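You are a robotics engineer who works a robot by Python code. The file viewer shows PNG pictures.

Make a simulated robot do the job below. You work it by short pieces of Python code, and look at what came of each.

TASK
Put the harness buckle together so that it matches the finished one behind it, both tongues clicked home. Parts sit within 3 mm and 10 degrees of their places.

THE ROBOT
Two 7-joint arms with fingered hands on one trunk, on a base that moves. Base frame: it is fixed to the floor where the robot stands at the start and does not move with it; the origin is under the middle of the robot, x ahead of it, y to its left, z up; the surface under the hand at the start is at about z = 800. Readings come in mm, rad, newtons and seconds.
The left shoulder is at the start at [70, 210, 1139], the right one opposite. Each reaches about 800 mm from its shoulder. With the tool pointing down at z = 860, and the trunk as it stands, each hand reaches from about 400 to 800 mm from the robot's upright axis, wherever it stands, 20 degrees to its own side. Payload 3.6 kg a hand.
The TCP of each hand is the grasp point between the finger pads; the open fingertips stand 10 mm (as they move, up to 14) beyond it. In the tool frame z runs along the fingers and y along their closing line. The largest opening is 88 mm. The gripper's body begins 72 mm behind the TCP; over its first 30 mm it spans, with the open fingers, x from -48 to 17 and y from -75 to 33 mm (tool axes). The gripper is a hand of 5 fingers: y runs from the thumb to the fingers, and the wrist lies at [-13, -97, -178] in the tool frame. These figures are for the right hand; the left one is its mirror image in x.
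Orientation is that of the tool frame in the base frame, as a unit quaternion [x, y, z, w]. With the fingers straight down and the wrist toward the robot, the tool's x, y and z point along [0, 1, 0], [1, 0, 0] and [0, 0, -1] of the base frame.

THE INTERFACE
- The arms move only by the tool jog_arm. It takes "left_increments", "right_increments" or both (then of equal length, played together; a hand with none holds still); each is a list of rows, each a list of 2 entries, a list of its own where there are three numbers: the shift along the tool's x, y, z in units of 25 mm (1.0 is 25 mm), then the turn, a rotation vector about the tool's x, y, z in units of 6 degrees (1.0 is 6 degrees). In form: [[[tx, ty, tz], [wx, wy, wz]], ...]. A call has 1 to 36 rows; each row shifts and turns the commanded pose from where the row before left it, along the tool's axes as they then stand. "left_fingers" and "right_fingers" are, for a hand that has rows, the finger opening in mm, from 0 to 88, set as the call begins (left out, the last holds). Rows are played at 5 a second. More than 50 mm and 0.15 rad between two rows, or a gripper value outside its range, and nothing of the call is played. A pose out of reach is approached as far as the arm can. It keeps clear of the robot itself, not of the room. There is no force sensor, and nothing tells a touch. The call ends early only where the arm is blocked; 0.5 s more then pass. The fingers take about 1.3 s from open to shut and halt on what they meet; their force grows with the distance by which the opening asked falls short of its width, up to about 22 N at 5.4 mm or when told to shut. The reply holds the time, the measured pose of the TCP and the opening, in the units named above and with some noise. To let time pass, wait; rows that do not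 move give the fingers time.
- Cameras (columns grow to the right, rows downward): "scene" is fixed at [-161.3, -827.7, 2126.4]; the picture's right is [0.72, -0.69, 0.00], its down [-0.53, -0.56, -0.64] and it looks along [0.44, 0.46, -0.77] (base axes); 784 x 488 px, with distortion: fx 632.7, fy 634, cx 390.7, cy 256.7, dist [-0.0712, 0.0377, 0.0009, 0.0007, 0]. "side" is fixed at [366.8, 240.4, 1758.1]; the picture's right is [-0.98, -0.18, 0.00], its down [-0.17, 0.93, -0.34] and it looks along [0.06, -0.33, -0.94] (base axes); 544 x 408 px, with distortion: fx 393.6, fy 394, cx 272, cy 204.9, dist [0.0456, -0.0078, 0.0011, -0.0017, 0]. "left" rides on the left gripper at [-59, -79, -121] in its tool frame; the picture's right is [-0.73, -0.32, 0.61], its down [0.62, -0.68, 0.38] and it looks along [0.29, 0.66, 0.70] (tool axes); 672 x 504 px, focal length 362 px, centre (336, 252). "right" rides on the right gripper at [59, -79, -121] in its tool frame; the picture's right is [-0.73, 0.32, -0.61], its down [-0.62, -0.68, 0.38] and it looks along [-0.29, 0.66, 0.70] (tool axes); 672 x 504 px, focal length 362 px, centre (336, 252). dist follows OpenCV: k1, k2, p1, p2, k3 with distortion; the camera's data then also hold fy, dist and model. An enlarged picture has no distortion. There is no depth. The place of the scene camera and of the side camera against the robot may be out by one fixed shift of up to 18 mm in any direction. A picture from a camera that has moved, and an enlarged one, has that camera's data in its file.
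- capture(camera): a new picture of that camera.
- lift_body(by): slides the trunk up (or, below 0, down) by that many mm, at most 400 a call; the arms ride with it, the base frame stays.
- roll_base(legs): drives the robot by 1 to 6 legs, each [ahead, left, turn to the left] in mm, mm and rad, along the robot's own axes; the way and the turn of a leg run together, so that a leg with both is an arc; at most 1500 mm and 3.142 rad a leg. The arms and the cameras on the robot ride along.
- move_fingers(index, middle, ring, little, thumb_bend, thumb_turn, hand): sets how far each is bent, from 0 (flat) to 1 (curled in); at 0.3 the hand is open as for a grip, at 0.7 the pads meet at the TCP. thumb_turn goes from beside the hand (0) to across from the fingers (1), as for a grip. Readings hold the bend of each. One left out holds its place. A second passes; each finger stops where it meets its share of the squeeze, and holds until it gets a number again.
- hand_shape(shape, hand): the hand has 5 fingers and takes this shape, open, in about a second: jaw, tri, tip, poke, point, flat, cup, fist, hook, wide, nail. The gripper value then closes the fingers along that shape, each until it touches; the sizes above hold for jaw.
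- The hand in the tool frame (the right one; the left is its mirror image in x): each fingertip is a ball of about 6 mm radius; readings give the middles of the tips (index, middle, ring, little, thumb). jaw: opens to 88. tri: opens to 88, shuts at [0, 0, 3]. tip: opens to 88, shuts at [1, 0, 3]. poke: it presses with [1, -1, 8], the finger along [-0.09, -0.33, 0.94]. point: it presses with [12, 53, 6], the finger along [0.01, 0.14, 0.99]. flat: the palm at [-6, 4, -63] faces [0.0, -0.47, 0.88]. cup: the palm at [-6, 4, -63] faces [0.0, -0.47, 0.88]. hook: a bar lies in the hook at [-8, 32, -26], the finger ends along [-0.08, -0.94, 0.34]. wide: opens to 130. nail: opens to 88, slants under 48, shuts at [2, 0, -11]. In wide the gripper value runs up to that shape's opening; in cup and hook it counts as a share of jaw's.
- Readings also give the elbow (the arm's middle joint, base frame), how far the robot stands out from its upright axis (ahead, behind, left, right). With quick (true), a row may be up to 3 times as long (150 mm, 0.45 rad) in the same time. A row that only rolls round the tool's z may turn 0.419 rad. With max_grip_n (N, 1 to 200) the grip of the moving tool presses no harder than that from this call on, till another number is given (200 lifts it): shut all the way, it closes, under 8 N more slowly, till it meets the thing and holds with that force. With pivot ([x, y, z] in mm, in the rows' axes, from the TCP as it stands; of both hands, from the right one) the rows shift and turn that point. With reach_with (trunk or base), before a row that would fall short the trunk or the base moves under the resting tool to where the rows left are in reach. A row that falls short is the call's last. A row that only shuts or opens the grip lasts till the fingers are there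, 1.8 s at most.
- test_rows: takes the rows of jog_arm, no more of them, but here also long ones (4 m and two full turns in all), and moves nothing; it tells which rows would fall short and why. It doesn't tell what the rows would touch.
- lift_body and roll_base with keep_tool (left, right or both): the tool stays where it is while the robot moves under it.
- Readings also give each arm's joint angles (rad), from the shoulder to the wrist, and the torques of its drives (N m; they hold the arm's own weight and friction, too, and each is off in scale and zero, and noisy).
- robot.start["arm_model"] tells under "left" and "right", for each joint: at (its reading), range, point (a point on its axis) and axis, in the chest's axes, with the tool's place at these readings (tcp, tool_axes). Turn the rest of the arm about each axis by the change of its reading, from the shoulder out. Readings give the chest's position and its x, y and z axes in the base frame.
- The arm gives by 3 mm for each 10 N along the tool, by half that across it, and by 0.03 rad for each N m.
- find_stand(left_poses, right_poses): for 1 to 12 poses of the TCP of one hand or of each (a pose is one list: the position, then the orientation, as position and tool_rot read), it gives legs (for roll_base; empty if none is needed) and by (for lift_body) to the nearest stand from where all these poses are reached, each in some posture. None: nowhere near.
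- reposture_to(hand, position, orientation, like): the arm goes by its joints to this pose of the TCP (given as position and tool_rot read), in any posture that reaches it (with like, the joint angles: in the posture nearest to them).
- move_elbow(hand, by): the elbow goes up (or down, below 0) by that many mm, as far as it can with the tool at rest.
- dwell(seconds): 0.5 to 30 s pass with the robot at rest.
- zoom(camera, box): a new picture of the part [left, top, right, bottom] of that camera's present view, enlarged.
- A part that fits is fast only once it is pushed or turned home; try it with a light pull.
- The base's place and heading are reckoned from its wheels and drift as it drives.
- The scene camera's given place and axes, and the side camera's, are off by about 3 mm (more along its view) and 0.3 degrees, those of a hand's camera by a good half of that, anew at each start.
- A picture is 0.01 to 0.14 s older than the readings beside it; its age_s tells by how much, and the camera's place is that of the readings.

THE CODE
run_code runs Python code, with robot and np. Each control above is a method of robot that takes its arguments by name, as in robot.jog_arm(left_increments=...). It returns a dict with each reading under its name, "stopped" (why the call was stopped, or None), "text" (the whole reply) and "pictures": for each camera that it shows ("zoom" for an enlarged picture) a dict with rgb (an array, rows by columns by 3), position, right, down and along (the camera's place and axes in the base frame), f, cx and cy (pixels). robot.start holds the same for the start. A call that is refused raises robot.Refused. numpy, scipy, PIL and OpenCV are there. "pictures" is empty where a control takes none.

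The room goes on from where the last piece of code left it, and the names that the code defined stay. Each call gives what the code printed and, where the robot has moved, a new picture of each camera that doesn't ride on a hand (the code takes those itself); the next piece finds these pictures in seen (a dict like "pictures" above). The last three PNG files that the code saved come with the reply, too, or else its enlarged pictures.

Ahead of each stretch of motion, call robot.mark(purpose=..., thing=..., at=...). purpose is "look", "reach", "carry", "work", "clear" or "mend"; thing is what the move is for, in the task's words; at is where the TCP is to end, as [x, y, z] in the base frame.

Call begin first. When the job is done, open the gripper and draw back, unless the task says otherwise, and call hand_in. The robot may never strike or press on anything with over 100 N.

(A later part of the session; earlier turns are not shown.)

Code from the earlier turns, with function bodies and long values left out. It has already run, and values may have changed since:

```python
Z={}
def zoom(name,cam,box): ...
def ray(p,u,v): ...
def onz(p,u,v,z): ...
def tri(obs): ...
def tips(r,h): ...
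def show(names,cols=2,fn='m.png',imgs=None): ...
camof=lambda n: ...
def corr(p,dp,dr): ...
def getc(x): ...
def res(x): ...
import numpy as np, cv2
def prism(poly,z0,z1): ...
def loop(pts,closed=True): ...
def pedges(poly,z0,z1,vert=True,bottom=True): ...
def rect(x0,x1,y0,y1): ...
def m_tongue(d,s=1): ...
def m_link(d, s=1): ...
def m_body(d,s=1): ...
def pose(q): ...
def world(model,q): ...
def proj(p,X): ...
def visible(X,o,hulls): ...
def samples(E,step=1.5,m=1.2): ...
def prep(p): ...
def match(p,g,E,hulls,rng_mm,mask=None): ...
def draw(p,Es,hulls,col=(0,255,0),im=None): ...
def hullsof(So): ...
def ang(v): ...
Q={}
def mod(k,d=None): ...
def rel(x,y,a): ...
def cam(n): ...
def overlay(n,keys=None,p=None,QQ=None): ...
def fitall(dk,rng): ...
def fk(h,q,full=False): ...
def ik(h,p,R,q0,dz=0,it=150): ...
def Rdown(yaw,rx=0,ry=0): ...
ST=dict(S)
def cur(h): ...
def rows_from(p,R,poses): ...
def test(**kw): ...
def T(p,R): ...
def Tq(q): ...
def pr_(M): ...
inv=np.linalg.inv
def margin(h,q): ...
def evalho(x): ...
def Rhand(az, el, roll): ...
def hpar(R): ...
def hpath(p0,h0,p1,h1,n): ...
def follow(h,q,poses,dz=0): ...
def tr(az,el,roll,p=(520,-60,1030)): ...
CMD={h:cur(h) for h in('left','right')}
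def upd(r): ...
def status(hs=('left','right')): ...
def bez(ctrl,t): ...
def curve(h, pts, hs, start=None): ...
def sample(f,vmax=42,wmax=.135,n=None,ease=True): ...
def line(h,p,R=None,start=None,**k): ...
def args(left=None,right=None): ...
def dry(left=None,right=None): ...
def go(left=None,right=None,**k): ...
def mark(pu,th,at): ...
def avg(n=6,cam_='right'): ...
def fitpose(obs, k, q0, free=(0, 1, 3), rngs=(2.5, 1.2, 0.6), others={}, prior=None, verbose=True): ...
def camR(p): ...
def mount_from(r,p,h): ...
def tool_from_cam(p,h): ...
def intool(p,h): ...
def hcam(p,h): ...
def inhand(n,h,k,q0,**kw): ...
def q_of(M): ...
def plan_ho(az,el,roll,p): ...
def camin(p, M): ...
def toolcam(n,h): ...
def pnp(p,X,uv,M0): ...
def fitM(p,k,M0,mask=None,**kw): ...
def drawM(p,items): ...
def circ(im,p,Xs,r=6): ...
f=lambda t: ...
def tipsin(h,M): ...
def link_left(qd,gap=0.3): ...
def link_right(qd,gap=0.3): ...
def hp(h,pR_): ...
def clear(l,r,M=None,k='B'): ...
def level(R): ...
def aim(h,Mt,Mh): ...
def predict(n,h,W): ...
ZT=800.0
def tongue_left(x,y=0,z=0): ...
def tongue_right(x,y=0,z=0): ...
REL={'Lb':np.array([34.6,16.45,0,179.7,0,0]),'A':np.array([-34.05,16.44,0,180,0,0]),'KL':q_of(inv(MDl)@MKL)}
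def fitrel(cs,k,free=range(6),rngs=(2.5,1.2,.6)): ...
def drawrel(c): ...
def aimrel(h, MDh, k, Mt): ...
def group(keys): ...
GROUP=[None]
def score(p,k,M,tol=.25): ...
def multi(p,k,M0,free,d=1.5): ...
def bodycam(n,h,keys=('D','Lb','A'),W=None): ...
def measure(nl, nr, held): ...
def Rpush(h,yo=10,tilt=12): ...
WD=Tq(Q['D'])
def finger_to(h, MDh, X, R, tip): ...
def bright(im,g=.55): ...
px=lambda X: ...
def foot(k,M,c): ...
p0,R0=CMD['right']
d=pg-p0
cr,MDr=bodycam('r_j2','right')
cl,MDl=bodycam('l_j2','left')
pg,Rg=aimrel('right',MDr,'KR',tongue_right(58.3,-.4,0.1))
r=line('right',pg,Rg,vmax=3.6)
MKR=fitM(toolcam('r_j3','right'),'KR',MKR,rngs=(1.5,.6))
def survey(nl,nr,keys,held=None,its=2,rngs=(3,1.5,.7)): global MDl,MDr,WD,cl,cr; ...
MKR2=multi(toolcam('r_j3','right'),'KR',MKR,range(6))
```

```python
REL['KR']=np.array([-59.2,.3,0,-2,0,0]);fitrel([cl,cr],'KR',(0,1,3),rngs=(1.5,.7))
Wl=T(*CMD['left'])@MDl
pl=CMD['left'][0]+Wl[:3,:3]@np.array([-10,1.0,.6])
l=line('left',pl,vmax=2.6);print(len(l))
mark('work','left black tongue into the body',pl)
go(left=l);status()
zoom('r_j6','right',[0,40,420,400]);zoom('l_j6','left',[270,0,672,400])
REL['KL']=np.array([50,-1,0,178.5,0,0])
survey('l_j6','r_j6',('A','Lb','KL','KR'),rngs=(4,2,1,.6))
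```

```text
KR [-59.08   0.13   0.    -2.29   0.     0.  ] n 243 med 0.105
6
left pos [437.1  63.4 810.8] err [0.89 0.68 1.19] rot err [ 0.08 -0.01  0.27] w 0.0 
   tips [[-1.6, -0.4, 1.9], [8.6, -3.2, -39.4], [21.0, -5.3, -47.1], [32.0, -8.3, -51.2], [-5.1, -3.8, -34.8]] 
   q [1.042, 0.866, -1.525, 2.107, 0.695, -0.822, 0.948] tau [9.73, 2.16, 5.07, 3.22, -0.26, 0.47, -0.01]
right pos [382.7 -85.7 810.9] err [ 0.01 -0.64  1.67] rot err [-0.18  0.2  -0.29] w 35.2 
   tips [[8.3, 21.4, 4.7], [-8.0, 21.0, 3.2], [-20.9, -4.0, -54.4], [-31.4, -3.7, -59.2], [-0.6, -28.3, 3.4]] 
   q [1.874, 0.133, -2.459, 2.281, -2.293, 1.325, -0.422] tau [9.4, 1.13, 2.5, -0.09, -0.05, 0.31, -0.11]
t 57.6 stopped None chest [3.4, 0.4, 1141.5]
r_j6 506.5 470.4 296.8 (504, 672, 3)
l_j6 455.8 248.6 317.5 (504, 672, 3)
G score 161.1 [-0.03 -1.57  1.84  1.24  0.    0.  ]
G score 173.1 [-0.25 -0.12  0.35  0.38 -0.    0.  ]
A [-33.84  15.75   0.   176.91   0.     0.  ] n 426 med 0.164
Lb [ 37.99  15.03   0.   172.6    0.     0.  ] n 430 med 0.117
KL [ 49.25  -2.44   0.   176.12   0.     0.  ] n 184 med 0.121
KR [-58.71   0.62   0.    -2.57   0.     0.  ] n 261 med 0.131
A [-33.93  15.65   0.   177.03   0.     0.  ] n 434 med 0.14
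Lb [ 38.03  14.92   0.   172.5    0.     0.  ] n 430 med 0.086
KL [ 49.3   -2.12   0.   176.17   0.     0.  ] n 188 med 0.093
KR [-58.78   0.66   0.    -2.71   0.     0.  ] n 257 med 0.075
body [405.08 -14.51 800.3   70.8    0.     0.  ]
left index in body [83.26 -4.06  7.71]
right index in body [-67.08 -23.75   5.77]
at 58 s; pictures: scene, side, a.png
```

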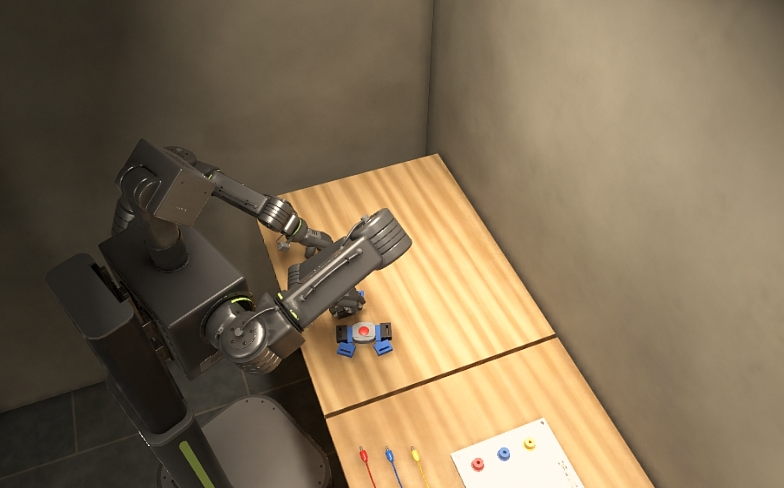

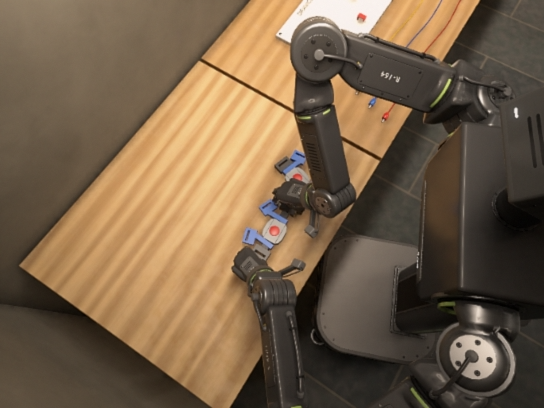

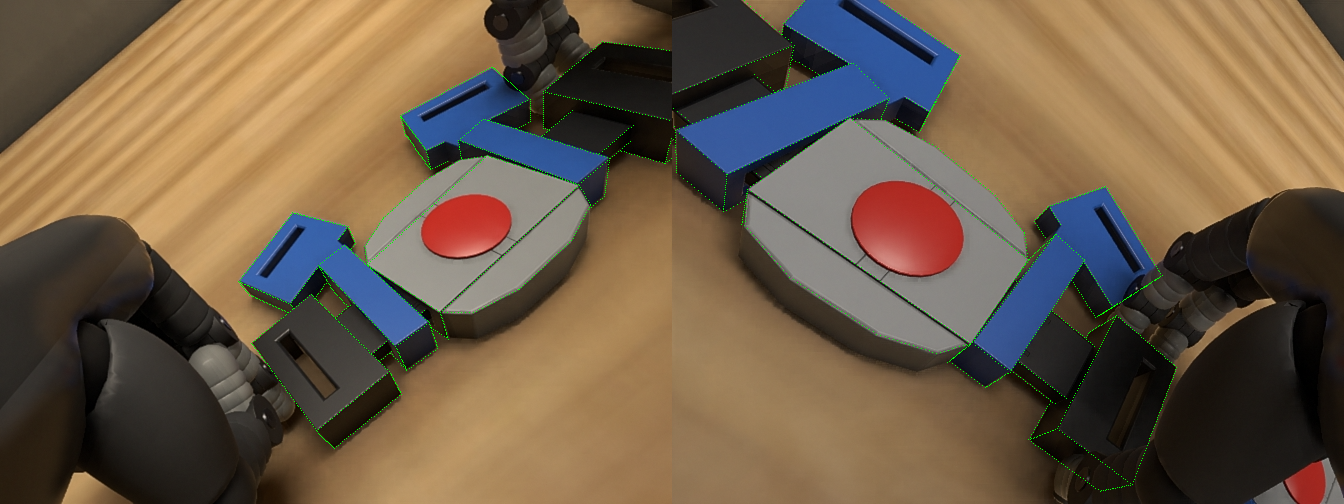

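```python
Q['D']=list(q_of(WD)[:4]);Rb=WD[:3,:3];ax,ay=Rb[:,0],Rb[:,1];cD=WD[:3,3]
p0,R0=CMD['right'];p1=p0-ax*2+ay*3
Rq=Rpush('right',yo=8,tilt=12)
pw=cD-ax*96+ay*1+[0,0,40]
r=[(p1,R0),(p1,R0),(p1+[0,0,4],R0)]+sample(curve('right',[p1+[0,0,32]-ax*2,pw],[hpar(R0),hpar(Rq)],start=(p1+[0,0,4],R0)),vmax=12)
print(np.round([(p-cD)@Rb for p,_ in r]))
if dry(right=r+[(pw-[0,0,29],Rq),(pw-[0,0,29]+ax*25,Rq)]):
    mark('clear','right black tongue (let go, then one finger behind it)',pw)
    go(right=r,right_fingers=48)
    r_=upd(robot.hand_shape(shape='poke',hand='right'));status()
    zoom('r_j7','right',[0,60,420,420]);zoom('l_j7','left',[270,0,672,400])
    survey('l_j7','r_j7',('A','Lb','KL','KR'),rngs=(4,2,1,.6))
```

```text
[[-76.   1.   9.]
 [-76.   1.   9.]
 [-76.   1.  13.]
 [-77.   1.  19.]
 [-80.   1.  30.]
 [-87.   1.  38.]
 [-93.   1.  40.]
 [-96.   1.  40.]]
dry: 10 every row is in reach
left pos [435.9  63.2 809.4] err [-0.31  0.48 -0.21] rot err [ 0.08 -0.01  0.27] w 0.0 
   tips [[-1.6, -0.4, 1.9], [8.6, -3.2, -39.4], [21.0, -5.3, -47.1], [32.0, -8.3, -51.2], [-5.1, -3.8, -34.8]] 
   q [1.065, 0.867, -1.543, 2.11, 0.7, -0.82, 0.96] tau [10.25, 2.02, 5.05, 3.19, -0.24, 0.42, 0.08]
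right pos [ 371.5 -105.   840.7] err [-1.07 -0.15  0.7 ] rot err [-0.15 -0.08 -0.07] w 0.1 
   tips [[1.4, 6.4, 3.5], [-6.9, -2.0, -37.3], [-21.0, -6.0, -40.2], [-32.5, -7.2, -44.8], [10.0, 1.9, -32.1]] 
   q [1.934, 0.417, -2.557, 2.51, -2.735, 1.285, -0.419] tau [9.52, 0.19, 2.91, 0.36, -0.34, 0.28, -0.1]
t 61.4 stopped None chest [4.4, 0.8, 1136.5]
r_j7 506.5 470.4 268.8 (504, 672, 3)
l_j7 455.8 248.6 317.5 (504, 672, 3)
G score 158.9 [-0.27 -0.01  1.24  0.62  0.    0.  ]
G score 167.7 [ 0.19  0.87  1.62 -0.34 -0.    0.  ]
A [-35.07  17.17   0.   178.77   0.     0.  ] n 452 med 0.157
Lb [ 37.71  15.07   0.   173.05   0.     0.  ] n 441 med 0.18
KL [ 48.26  -2.45   0.   176.29   0.     0.  ] n 194 med 0.135
KR [-60.15   2.33   0.    -2.4    0.     0.  ] n 238 med 0.114
A [-35.11  17.06   0.   178.84   0.     0.  ] n 461 med 0.094
Lb [ 37.72  14.99   0.   173.06   0.     0.  ] n 451 med 0.093
KL [ 48.4   -1.89   0.   176.59   0.     0.  ] n 223 med 0.103
KR [-60.23   2.4    0.    -2.53   0.     0.  ] n 256 med 0.092
body [404.35 -14.   801.52  70.53   0.     0.  ]
left index in body [82.77 -3.99  6.93]
right index in body [-93.55  -5.97  35.63]
at 61 s; pictures: scene, side, a.png
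```

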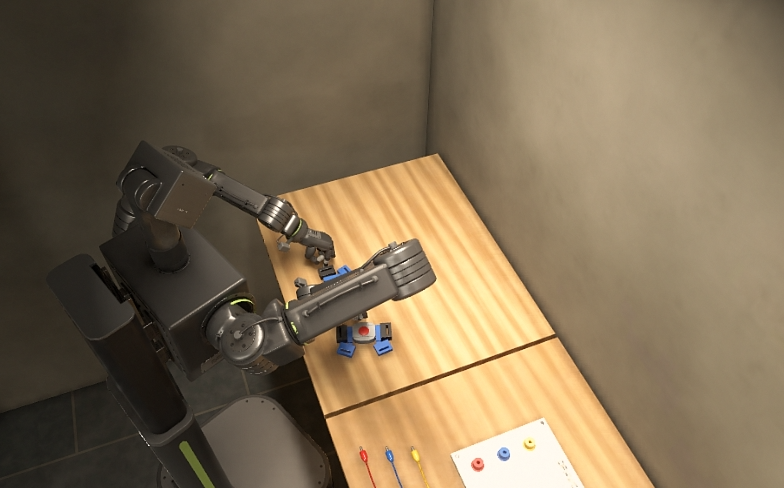

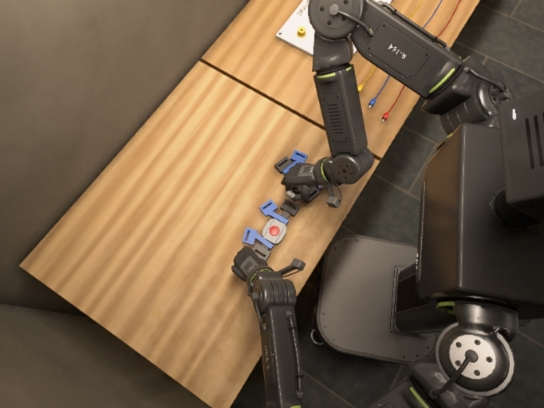

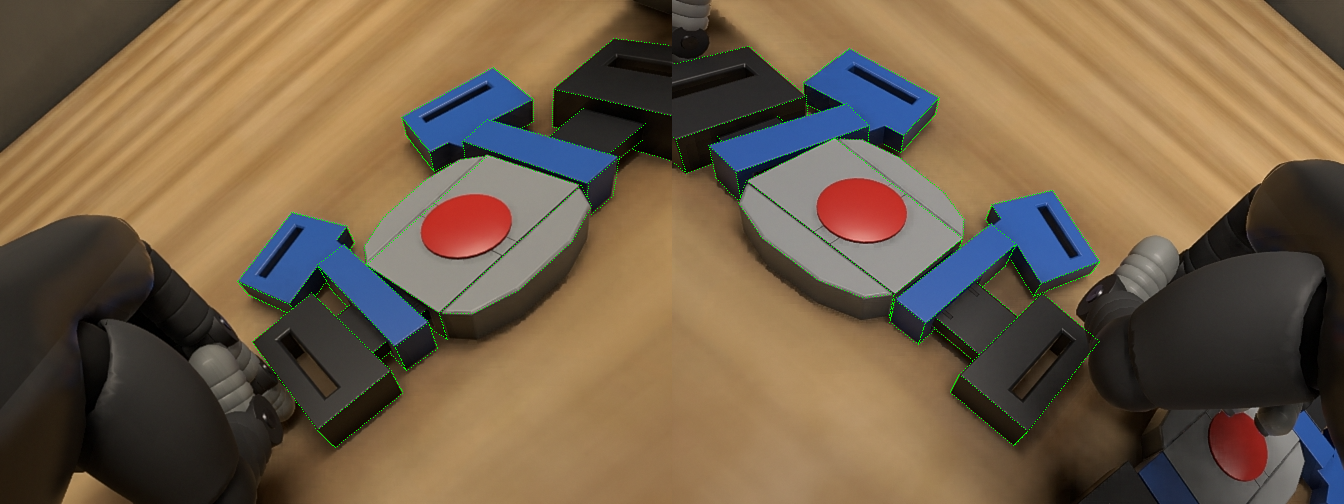

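```python
Q['D']=list(q_of(WD)[:4]);Rb=WD[:3,:3];ax,ay=Rb[:,0],Rb[:,1];cD=WD[:3,3]
tipR=np.array([1.4,-.4,2.1]);Rq=CMD['right'][1]
f=lambda X:(finger_to('right',MDr,np.array(X,float),Rq,tipR),Rq)
r=[f(X) for X in[(-97.3,2.2,31),(-97.8,2.8,21),(-97.8,3,12.5),(-97,3,8.8),(-95,3,8.2),(-92,2.8,8.2),(-89,2.6,8.2),(-86,2.4,8.2),(-83.5,2.2,8.2),(-82,2.1,8.2)]]
if dry(right=r):
    mark('work','right black tongue into the body',r[-1][0])
    go(right=r);status()
    zoom('r_j8','right',[0,40,420,400]);zoom('l_j8','left',[270,0,672,400])
    REL['KR']=np.array([-48.5,1.2,0,-2,0,0])
    survey('l_j8','r_j8',('A','Lb','KL','KR'),rngs=(4,2,1,.6))
```

```text
dry: 10 every row is in reach
left pos [435.9  63.2 809.3] err [-0.31  0.48 -0.31] rot err [ 0.08 -0.01  0.27] w 0.0 
   tips [[-1.6, -0.4, 1.9], [8.6, -3.2, -39.4], [21.0, -5.3, -47.1], [32.0, -8.3, -51.2], [-5.1, -3.8, -34.8]] 
   q [1.061, 0.866, -1.545, 2.108, 0.696, -0.817, 0.96] tau [10.37, 2.1, 5.0, 3.18, -0.26, 0.39, 0.04]
right pos [373.1 -93.4 810.6] err [-2.48 -1.15 -0.84] rot err [-0.15 -0.08 -0.07] w 0.1 
   tips [[2.1, 0.2, 3.0], [-6.4, -3.2, -38.9], [-21.8, -5.9, -47.2], [-30.8, -6.5, -51.0], [4.6, -2.8, -34.7]] 
   q [1.791, 0.393, -2.52, 2.426, -2.782, 1.333, -0.431] tau [9.12, -0.21, 3.34, 0.66, -0.44, 0.45, 0.01]
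t 63.9 stopped None chest [3.2, 0.6, 1138.2]
r_j8 506.5 470.4 296.8 (504, 672, 3)
l_j8 455.8 248.6 317.5 (504, 672, 3)
G score 159.5 [-0.45 -0.84  1.24  0.88 -0.    0.  ]
G score 166.1 [ 0.7   0.37  1.28 -0.69  0.    0.  ]
A [-34.52  16.69   0.   178.68   0.     0.  ] n 404 med 0.167
Lb [ 37.48  15.28   0.   173.71   0.     0.  ] n 398 med 0.154
KL [ 48.21  -2.47   0.   176.24   0.     0.  ] n 205 med 0.122
KR [-48.57   0.47   0.    -3.29   0.     0.  ] n 203 med 0.144
A [-34.52  16.24   0.   178.55   0.     0.  ] n 436 med 0.11
Lb [ 37.55  15.22   0.   173.61   0.     0.  ] n 451 med 0.087
KL [ 48.4   -1.49   0.   177.17   0.     0.  ] n 238 med 0.112
KR [-48.59   0.67   0.    -2.83   0.     0.  ] n 234 med 0.092
body [404.33 -13.2  801.18  69.92   0.     0.  ]
left index in body [82.86 -3.3   6.88]
right index in body [-81.88   2.06   7.09]
at 64 s; pictures: scene, side, a.png
```

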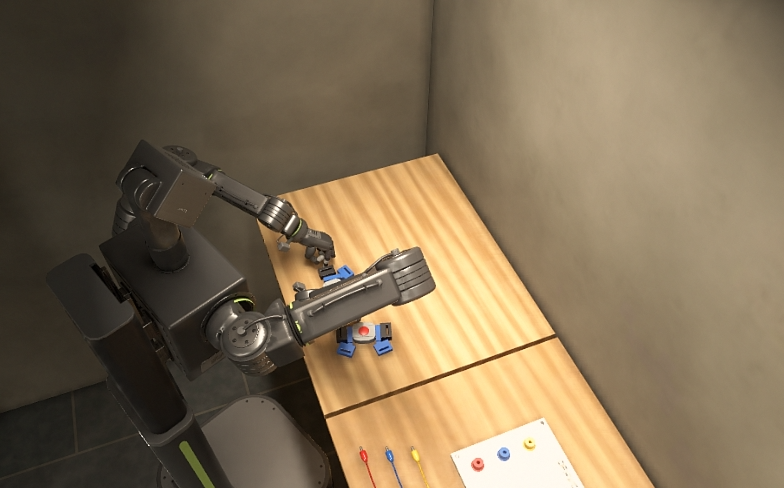

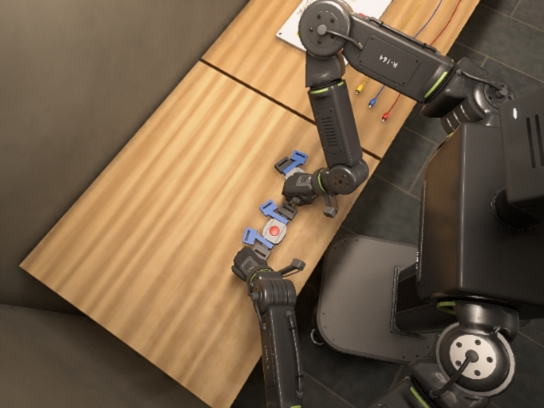

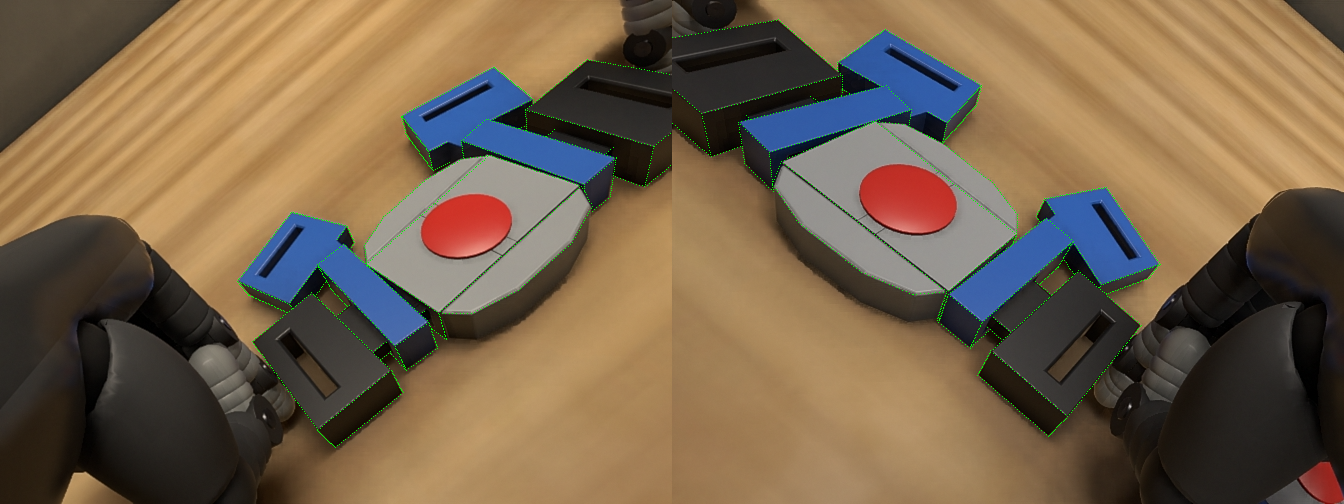

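```python
def push(dl,dr,v=1.8):
    Wl=(T(*CMD['left'])@MDl)[:3,:3];Wr=(T(*CMD['right'])@MDr)[:3,:3]
    pl=CMD['left'][0]+Wl@np.array(dl,float);pr=CMD['right'][0]+Wr@np.array(dr,float)
    l=line('left',pl,vmax=v);r=line('right',pr,vmax=v,n=len(l));return l,r
l,r=push((-10.5,1.2,.7),(10.5,-.5,.6))
if dry(left=l,right=r):
    mark('work','both black tongues (press home)',r[-1][0])
    go(left=l,right=r);status()
    zoom('r_q1','right',[0,40,420,400]);zoom('l_q1','left',[260,20,672,400])
    REL['KR']=np.array([-42,.3,0,-1,0,0]);REL['KL']=np.array([42,-.3,0,179,0,0]);REL['Lb']=np.array([34.8,15.6,0,179,0,0])
    survey('l_q1','r_q1',('A','Lb','KL','KR'),rngs=(4,2,1,.6),its=3)
```

```text
dry: 8 every row is in reach
left pos [432.3  55.7 810.7] err [0.78 2.45 0.39] rot err [ 0.08 -0.01  0.27] w 0.0 
   tips [[-2.5, 0.2, 1.1], [8.6, -3.2, -39.4], [21.0, -5.3, -47.1], [32.0, -8.3, -51.2], [-5.1, -3.8, -34.8]] 
   q [1.052, 0.846, -1.539, 2.121, 0.672, -0.845, 0.986] tau [9.52, -0.07, 5.26, 4.32, -0.01, 1.01, 0.18]
right pos [377.4 -84.3 811.6] err [-2.24 -1.74 -0.46] rot err [-0.15 -0.08 -0.07] w 0.1 
   tips [[1.8, -0.6, 2.5], [-6.4, -3.2, -38.9], [-21.8, -5.9, -47.2], [-30.8, -6.5, -51.0], [4.6, -2.8, -34.7]] 
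   q [1.787, 0.37, -2.496, 2.405, -2.751, 1.328, -0.438] tau [10.1, 0.05, 4.99, 0.48, -1.13, 0.06, 0.05]
t 65.9 stopped None chest [3.2, 0.5, 1138.2]
r_q1 506.5 470.4 296.8 (504, 672, 3)
l_q1 479.8 226.4 307.7 (504, 672, 3)
G score 157.0 [-2.51 -1.36 -0.02  0.54 -0.    0.  ]
G score 163.4 [ 0.67 -0.26  1.16 -0.54  0.    0.  ]
A [-34.06  16.27   0.   177.86   0.     0.  ] n 411 med 0.164
Lb [ 35.26  15.69   0.   177.65   0.     0.  ] n 380 med 0.118
KL [ 40.53   0.08   0.   177.     0.     0.  ] n 219 med 0.19
KR [-41.21  -0.13   0.     0.64   0.     0.  ] n 233 med 0.153
A [-34.2   16.06   0.   178.33   0.     0.  ] n 411 med 0.084
Lb [ 35.35  15.69   0.   177.43   0.     0.  ] n 413 med 0.086
KL [ 41.04   0.11   0.   179.11   0.     0.  ] n 230 med 0.147
KR [-41.32  -0.07   0.     0.38   0.     0.  ] n 242 med 0.105
A [-34.21  16.01   0.   178.33   0.     0.  ] n 413 med 0.081
Lb [ 35.38  15.67   0.   177.41   0.     0.  ] n 416 med 0.081
KL [ 41.16   0.08   0.   179.38   0.     0.  ] n 229 med 0.122
KR [-41.36  -0.07   0.     0.31   0.     0.  ] n 241 med 0.109
body [404.95 -12.61 801.03  69.52   0.     0.  ]
left index in body [73.11 -1.22  9.  ]
right index in body [-73.38   1.49   8.72]
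at 66 s; pictures: scene, side, a.png
```

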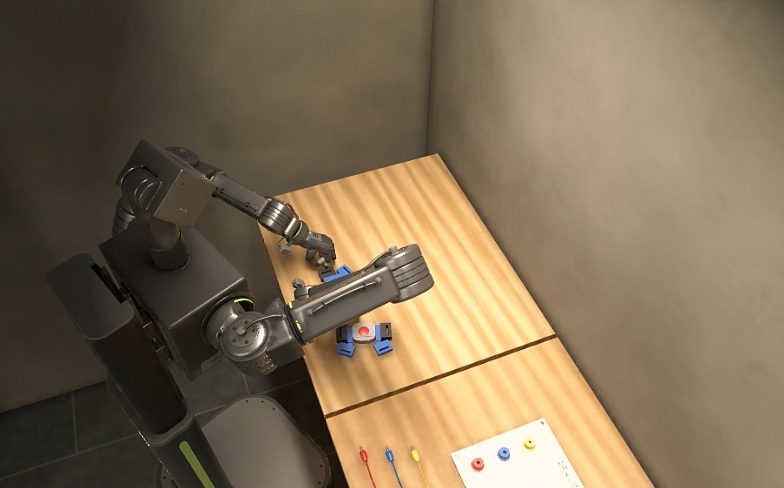

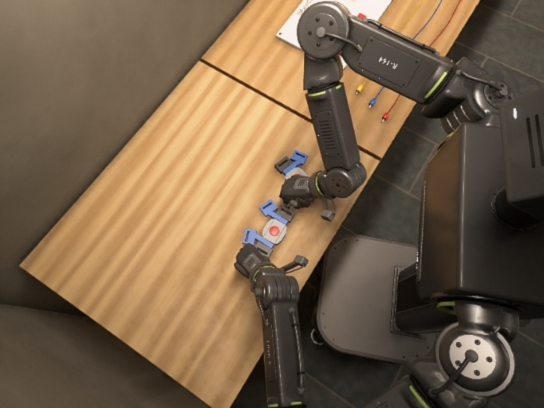

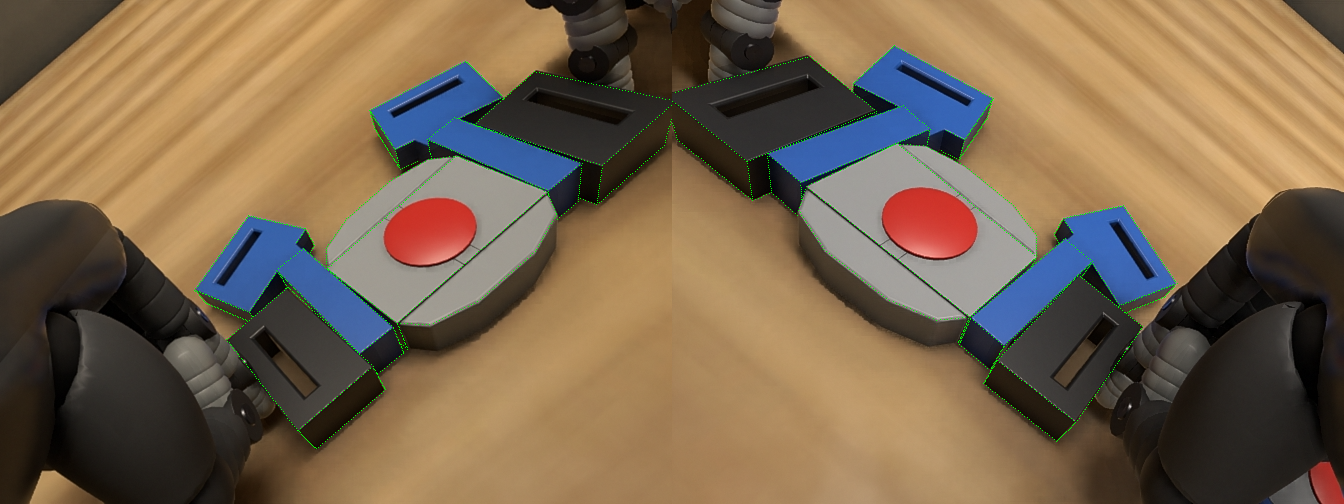

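```python
l,r=push((-2.8,.3,0),(2.8,-.2,0),v=1.0)
mark('work','both black tongues (press home)',r[-1][0])
go(left=l,right=r);status()
zoom('r_q2','right',[0,40,420,400]);zoom('l_q2','left',[260,20,672,400])
survey('l_q2','r_q2',('A','Lb','KL','KR'),rngs=(2,1,.6),its=3)
```

```text
left pos [431.7  54.2 811.1] err [1.44 3.47 0.79] rot err [ 0.24 -0.05  0.37] w 0.0 
   tips [[-2.2, -0.3, 1.7], [8.6, -3.2, -39.4], [21.0, -5.3, -47.1], [32.0, -8.3, -51.2], [-5.1, -3.8, -34.8]] 
   q [1.051, 0.841, -1.538, 2.121, 0.665, -0.853, 0.99] tau [8.27, -3.25, 4.24, 7.13, 0.7, 2.12, 0.39]
right pos [379.6 -83.  812. ] err [-1.2  -3.   -0.07] rot err [-0.39 -0.12 -0.25] w 0.1 
   tips [[1.7, -2.4, 2.1], [-6.4, -3.2, -38.9], [-21.8, -5.9, -47.2], [-30.8, -6.5, -51.0], [4.6, -2.8, -34.7]] 
   q [1.785, 0.365, -2.489, 2.398, -2.74, 1.328, -0.442] tau [10.72, -1.57, 8.54, -0.48, -2.86, -0.56, 0.34]
t 67.2 stopped None chest [3.2, 0.5, 1138.3]
r_q2 506.5 470.4 296.8 (504, 672, 3)
l_q2 479.8 226.4 307.7 (504, 672, 3)
G score 150.8 [-2.36 -0.92  1.31 -0.42 -0.    0.  ]
G score 162.4 [-1.03  0.38  0.95 -0.74 -0.    0.  ]
A [-33.69  16.68   0.   179.73   0.     0.  ] n 386 med 0.232
Lb [ 33.87  16.15   0.   179.82   0.     0.  ] n 410 med 0.12
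KL [ 40.11   0.08   0.   179.17   0.     0.  ] n 248 med 0.112
KR [-40.23   0.12   0.     0.54   0.     0.  ] n 239 med 0.115
A [-33.72  16.71   0.   179.79   0.     0.  ] n 380 med 0.225
Lb [ 33.87  16.12   0.   179.83   0.     0.  ] n 403 med 0.132
KL [ 40.13   0.07   0.   179.16   0.     0.  ] n 248 med 0.103
KR [-40.23   0.14   0.     0.59   0.     0.  ] n 238 med 0.11
A [-34.21  16.78   0.   180.24   0.     0.  ] n 378 med 0.2
Lb [ 33.87  16.1    0.   179.84   0.     0.  ] n 403 med 0.135
KL [ 40.14   0.06   0.   179.15   0.     0.  ] n 248 med 0.107
KR [-40.23   0.14   0.     0.61   0.     0.  ] n 238 med 0.116
body [404.17 -13.47 801.01  68.79   0.     0.  ]
left index in body [71.95 -0.68  7.94]
right index in body [-72.44   1.58   8.44]
at 67 s; pictures: scene, side, a.png
```

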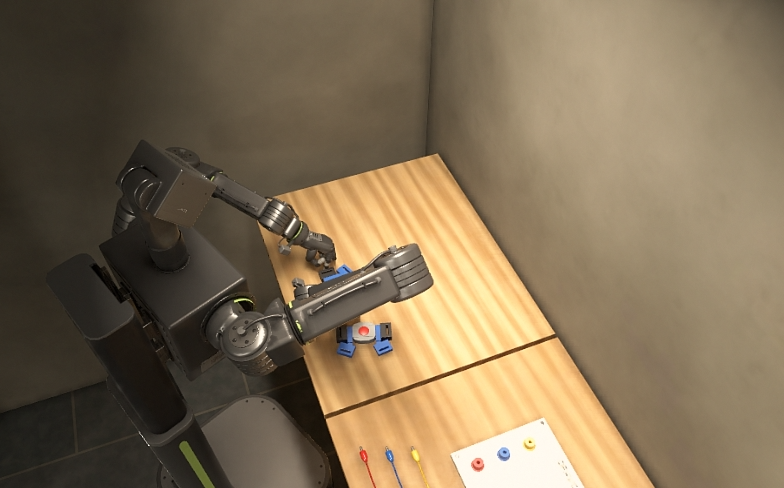

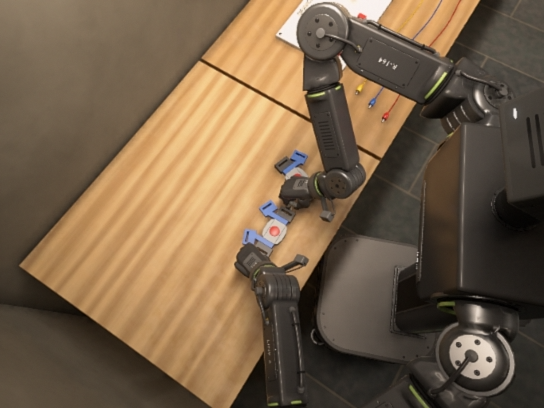

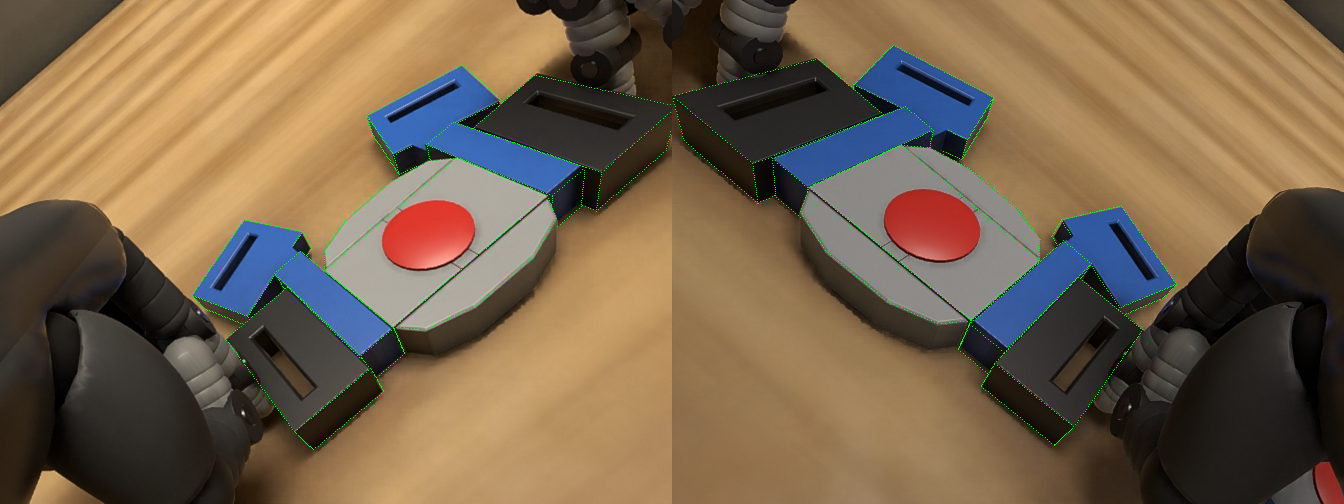

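```python
for c,uvs in((cl,[(251,338),(264,325),(316,385),(303,398)]),(cr,[(1107-672,311),(1119-672,324),(1067-672,393),(1054-672,381)])):
    print([onz(c,u,v,15.5)[:2] for u,v in uvs])
def fpath(h,MDh,Xs,X0):
    # fingertip waypoints (body frame); X0 is where the present command would put the tip in free air
    W=(T(*CMD[h])@MDh)[:3,:3];return [(CMD[h][0]+W@(np.array(X,float)-X0),CMD[h][1]) for X in Xs]
XL0=np.array([82.86,-3.3,6.88])+[-13.3,1.5,.7];XR0=np.array([-81.88,2.06,7.09])+[13.3,-.7,.6]
way=[(73,0,8),(76.5,0,9.5),(77.5,0,16),(75,0,23.5),(68,0,26.5),(61,0,26),(57.2,0,25)]
l=fpath('left',MDl,[(x,-1.0,z) for x,y,z in way],XL0);r=fpath('right',MDr,[(-x,.7,z) for x,y,z in way],XR0)
print(clear(l,r))
if dry(left=l,right=r):
    mark('work','both black tongues (light pull to check)',r[-1][0])
    go(left=l,right=r);status()
    zoom('r_q3','right',[0,70,420,430]);zoom('l_q3','left',[260,50,672,430])
    survey('l_q3','r_q3',('A','Lb','KL','KR'),rngs=(2,1,.6),its=3)
```

```text
[array([ 59.95, -14.2 ]), array([ 54.06, -14.79]), array([54.45, 14.05]), array([59.58, 14.51])]
[array([-54.25, -17.44]), array([-59.79, -16.49]), array([-60.4 ,  14.18]), array([-55.57,  13.88])]
[113. 120. 122. 118. 104.  90.  82.]
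dry: 7 every row is in reach
left pos [424.1  41.  827.6] err [-1.01  1.44 -0.19] rot err [0.02 0.09 0.26] w 0.0 
   tips [[-1.6, -0.1, 3.2], [8.6, -3.2, -39.4], [21.0, -5.3, -47.1], [32.0, -8.3, -51.2], [-5.1, -3.8, -34.8]] 
   q [1.068, 0.813, -1.515, 2.164, 0.675, -0.92, 1.021] tau [10.31, 1.53, 5.08, 3.02, -0.34, 0.53, -0.03]
right pos [383.8 -70.8 830.5] err [-1.67 -1.06  1.04] rot err [-0.15 -0.08 -0.07] w 0.1 
   tips [[1.6, 0.1, 3.6], [-6.4, -3.2, -38.9], [-21.8, -5.9, -47.2], [-30.8, -6.5, -51.0], [4.6, -2.8, -34.7]] 
   q [1.827, 0.351, -2.436, 2.405, -2.665, 1.321, -0.464] tau [9.28, 0.44, 3.44, 0.43, -0.51, 0.35, -0.06]
t 69.2 stopped None chest [3.2, 0.5, 1138.2]
r_q3 506.5 470.4 254.8 (504, 672, 3)
l_q3 479.8 226.4 267.9 (504, 672, 3)
G score 163.2 [-0.73 -2.31 -0.25  0.09 -0.    0.  ]
G score 165.7 [ 0.8  -2.85 -0.24 -0.36  0.    0.  ]
A [-33.57  16.28   0.   179.31   0.     0.  ] n 402 med 0.108
Lb [ 34.2   15.71   0.   180.17   0.     0.  ] n 398 med 0.093
KL [ 40.33  -0.57   0.   178.9    0.     0.  ] n 232 med 0.126
KR [-40.18   0.15   0.     0.2    0.     0.  ] n 240 med 0.141
A [-33.59  16.27   0.   179.36   0.     0.  ] n 402 med 0.101
Lb [ 34.22  15.65   0.   180.15   0.     0.  ] n 399 med 0.093
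KL [ 40.38  -0.59   0.   179.15   0.     0.  ] n 231 med 0.088
KR [-40.2    0.17   0.     0.23   0.     0.  ] n 237 med 0.099
A [-33.61  16.26   0.   179.36   0.     0.  ] n 402 med 0.1
Lb [ 34.24  15.63   0.   180.14   0.     0.  ] n 397 med 0.093
KL [ 40.4   -0.58   0.   179.19   0.     0.  ] n 230 med 0.082
KR [-40.23   0.18   0.     0.22   0.     0.  ] n 237 med 0.111
body [407.13 -13.75 799.73  68.51   0.     0.  ]
left index in body [56.95  2.84 24.62]
right index in body [-58.43   0.52  24.93]
at 69 s; pictures: scene, side, a.png
```

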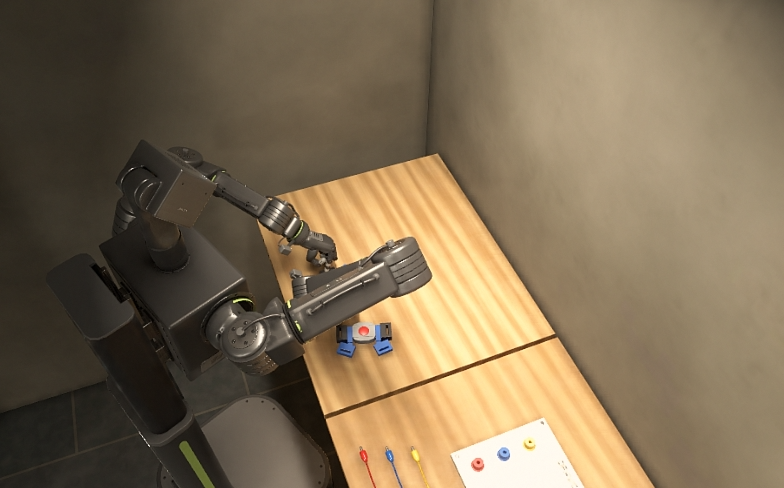

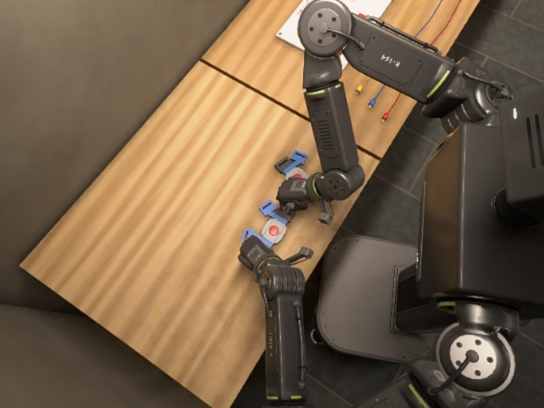

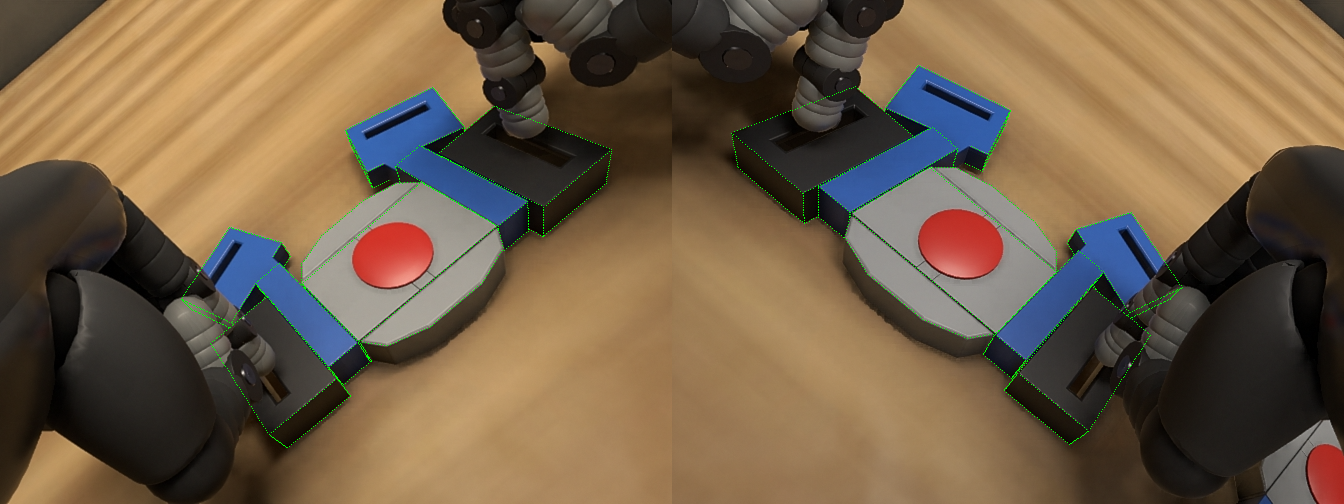

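```python
XL0=np.array([56.95,2.84,24.62]);XR0=np.array([-58.43,.52,24.93])
way=[(57.2,22),(57.2,19.6),(57.2,18.6),(58.2,18.6),(59.4,18.6),(60.6,18.6)]
l=fpath('left',MDl,[(x,1.0,z) for x,z in way],XL0);r=fpath('right',MDr,[(-x,.5,z) for x,z in way],XR0)
tau0={h:np.array(ST[h+'_joint torques']) for h in('left','right')}
mark('work','both black tongues (light pull to check)',r[-1][0])
go(left=l,right=r);status()
def force(h,t0):
    P_,RR,pts,axs=fk(h,ST[h+'_joint angles'],True);J=np.cross(axs,P_-pts)/1000
    w=np.array([.5,.5,.4,.25,.08,.08,.07]);F=np.linalg.lstsq(J/w[:,None],(np.array(ST[h+'_joint torques'])-t0)/w,rcond=None)[0];return F@Rb
for h in tau0:print(h,'force on the part (body axes)',force(h,tau0[h]))
zoom('r_q4','right',[0,70,420,430]);zoom('l_q4','left',[260,50,672,430])
survey('l_q4','r_q4',('A','Lb','KL','KR'),rngs=(3,1.5,.6),its=3)
```

```text
left pos [426.2  41.3 823.9] err [-1.95 -0.99  2.12] rot err [-0.13 -0.12  0.19] w 0.0 
   tips [[-1.6, -0.1, 3.2], [8.6, -3.2, -39.4], [21.0, -5.3, -47.1], [32.0, -8.3, -51.2], [-5.1, -3.8, -34.8]] 
   q [1.059, 0.815, -1.517, 2.147, 0.674, -0.901, 1.011] tau [9.47, 3.52, 3.5, 1.17, -0.16, -0.27, -0.12]
right pos [383.2 -73.1 824. ] err [-1.49 -1.34  0.87] rot err [-0.07 -0.18 -0.01] w 0.1 
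   tips [[1.3, 1.1, 2.8], [-6.4, -3.2, -38.9], [-21.8, -5.9, -47.2], [-30.8, -6.5, -51.0], [4.6, -2.8, -34.7]] 
   q [1.812, 0.354, -2.447, 2.4, -2.686, 1.323, -0.461] tau [8.73, 1.14, 2.61, 0.41, -0.16, 0.17, -0.12]
t 71.0 stopped None chest [1.8, 0.1, 1138.3]
left force on the part (body axes) [ 2.3   0.44 -4.57]
right force on the part (body axes) [-0.61 -0.04 -2.84]
r_q4 506.5 470.4 254.8 (504, 672, 3)
l_q4 479.8 226.4 267.9 (504, 672, 3)
G score 157.6 [-1.57 -0.12 -0.11  0.    0.    0.  ]
G score 164.0 [-1.63  0.25  0.59 -0.29 -0.    0.  ]
A [-34.18  16.33   0.   180.01   0.     0.  ] n 394 med 0.109
Lb [ 33.96  16.14   0.   180.52   0.     0.  ] n 396 med 0.095
KL [ 40.38   0.01   0.   179.48   0.     0.  ] n 224 med 0.112
KR [-40.27   0.08   0.     0.33   0.     0.  ] n 235 med 0.099
A [-34.17  16.33   0.   180.     0.     0.  ] n 399 med 0.107
Lb [ 33.98  16.14   0.   180.51   0.     0.  ] n 397 med 0.094
KL [ 40.4    0.     0.   179.47   0.     0.  ] n 227 med 0.109
KR [-40.28   0.06   0.     0.3    0.     0.  ] n 235 med 0.086
A [-34.17  16.33   0.   180.01   0.     0.  ] n 399 med 0.108
Lb [ 33.99  16.13   0.   180.51   0.     0.  ] n 397 med 0.093
KL [ 40.41  -0.     0.   179.47   0.     0.  ] n 226 med 0.105
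KR [-40.28   0.06   0.     0.29   0.     0.  ] n 235 med 0.09
body [406.31 -15.19 800.58  68.21   0.     0.  ]
left index in body [58.53  2.1  20.25]
right index in body [-60.97   0.06  21.02]
at 71 s; pictures: scene, side, a.png
```

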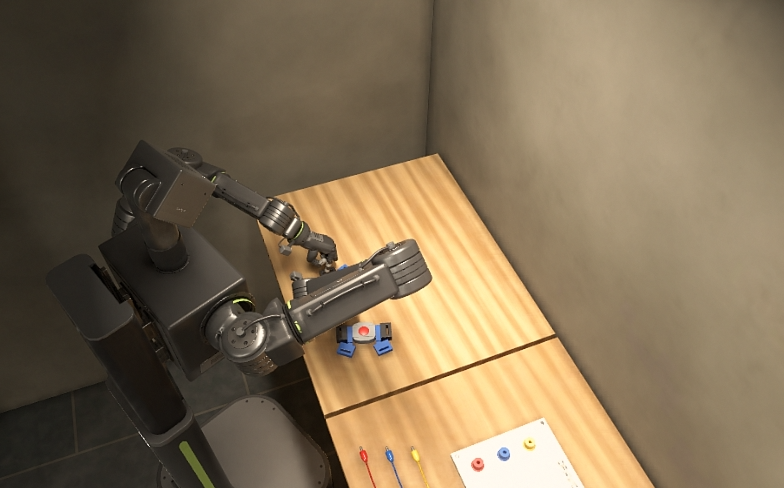

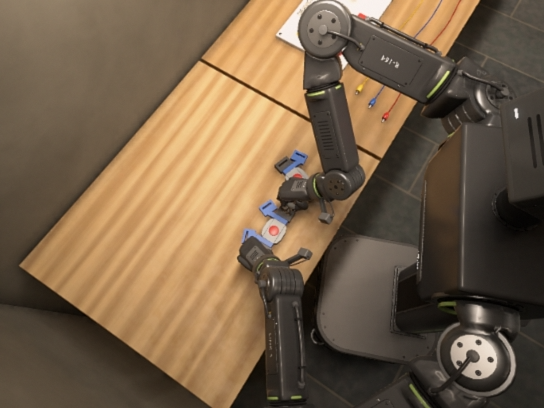

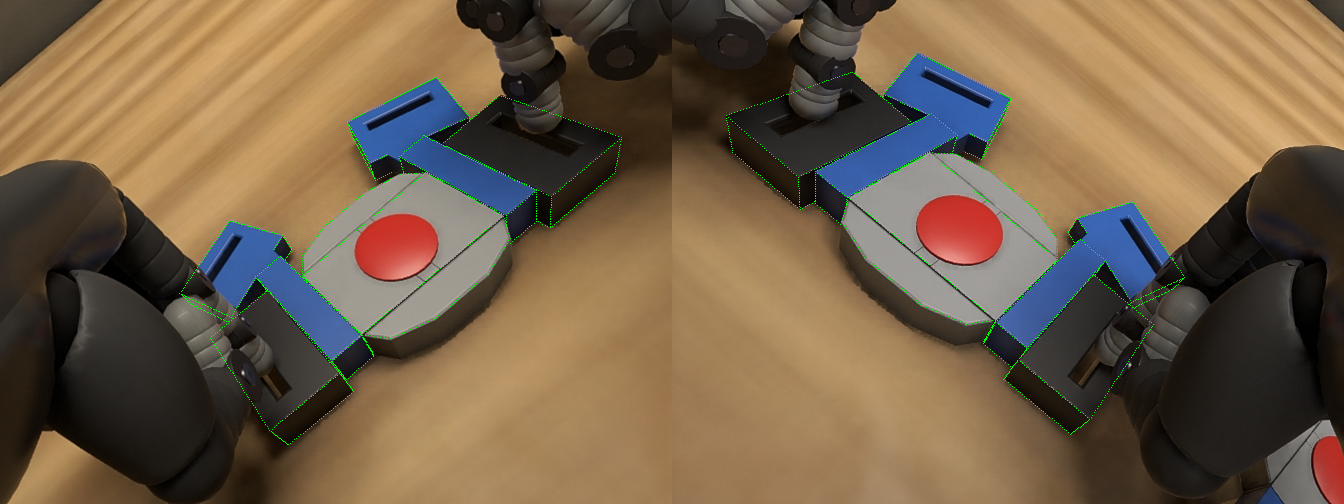

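```python
zoom('s_q4','side',[235,195,305,255]);ps=cam('s_q4');prep(ps)
Ws4=multi(ps,'D',WD,(0,1,3));print(q_of(Ws4))
l=fpath('left',MDl,[(0,0,-1.2),(0,0,-2),(1.5,0,-2),(3,0,-2),(4.5,0,-2),(6,0,-2)],np.zeros(3))
mark('work','left black tongue (light pull to check both latches)',l[-1][0])
go(left=l);status()
for h in tau0:print(h,'force on the part (body axes)',force(h,tau0[h]))
zoom('s_q5','side',[235,195,305,255]);ps=cam('s_q5');prep(ps)
Ws5=multi(ps,'D',Ws4@T([2,0,0],np.eye(3)),(0,1,3),d=2);print('body moved',q_of(inv(Ws4)@Ws5))
WD=WD@inv(Ws4)@Ws5
zoom('r_q5','right',[0,70,420,430]);zoom('l_q5','left',[260,50,672,430])
survey('l_q5','r_q5',('A','Lb','KL','KR'),rngs=(3,1.5,.6),its=3)
show(['s_q4','s_q5'],fn='b.png')
```

```text
s_q4 2691.4 285.5 67.7 (410, 544, 3)
D score 172.8 [-0.69 -0.51 -1.5   0.09  0.    0.  ]
[406.53 -16.01 798.5   68.3    0.     0.  ]
left pos [429.1  47.1 823.5] err [-1.26 -0.78  3.7 ] rot err [-0.13 -0.12  0.19] w 0.0 
   tips [[-2.0, -0.3, 2.0], [8.6, -3.2, -39.4], [21.0, -5.3, -47.1], [32.0, -8.3, -51.2], [-5.1, -3.8, -34.8]] 
   q [1.059, 0.833, -1.517, 2.143, 0.686, -0.881, 0.993] tau [7.68, 4.09, 2.97, 0.72, -0.29, -0.91, -0.17]
right pos [383.5 -73.4 823.8] err [-1.19 -1.64  0.67] rot err [-0.07 -0.18 -0.01] w 0.1 
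   tips [[2.4, -0.4, 1.7], [-6.4, -3.2, -38.9], [-21.8, -5.9, -47.2], [-30.8, -6.5, -51.0], [4.6, -2.8, -34.7]] 
   q [1.813, 0.354, -2.447, 2.398, -2.684, 1.321, -0.463] tau [9.16, 0.45, 2.61, 0.4, -0.09, 0.36, -0.13]
t 73.0 stopped None chest [1.7, -0.2, 1138.3]
left force on the part (body axes) [ 4.31  1.27 -6.42]
right force on the part (body axes) [-1.5  -0.18 -1.74]
s_q5 2691.4 285.5 67.7 (410, 544, 3)
D score 170.1 [ 4.19 -0.14  0.    0.27  0.    0.  ]
body moved [ 6.19 -0.14  0.    0.27  0.    0.  ]
r_q5 506.5 470.4 254.8 (504, 672, 3)
l_q5 479.8 226.4 267.9 (504, 672, 3)
G score 159.5 [-1.65 -0.34  1.12 -0.26 -0.    0.  ]
G score 166.1 [ 0.03  0.66  0.83  0.04 -0.    0.  ]
A [-34.02  15.64   0.   179.7    0.     0.  ] n 409 med 0.183
Lb [ 34.4   16.21   0.   179.22   0.     0.  ] n 415 med 0.119
KL [ 40.17   0.2    0.   179.39   0.     0.  ] n 229 med 0.132
KR [-40.3   -0.62   0.     0.68   0.     0.  ] n 241 med 0.126
A [-33.97  15.5    0.   179.55   0.     0.  ] n 410 med 0.148
Lb [ 34.23  16.18   0.   179.57   0.     0.  ] n 396 med 0.092
KL [ 40.12   0.11   0.   179.69   0.     0.  ] n 230 med 0.086
KR [-40.27  -0.56   0.     0.65   0.     0.  ] n 238 med 0.08
A [-33.97  15.44   0.   179.53   0.     0.  ] n 409 med 0.122
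Lb [ 34.24  16.19   0.   179.59   0.     0.  ] n 389 med 0.087
KL [ 40.15   0.12   0.   179.67   0.     0.  ] n 231 med 0.094
KR [-40.29  -0.54   0.     0.62   0.     0.  ] n 238 med 0.078
body [407.85  -9.12 800.96  68.16   0.     0.  ]
left index in body [58.3   2.41 20.67]
right index in body [-66.83   0.93  21.78]
at 73 s; pictures: scene, side, a.png, b.png
```

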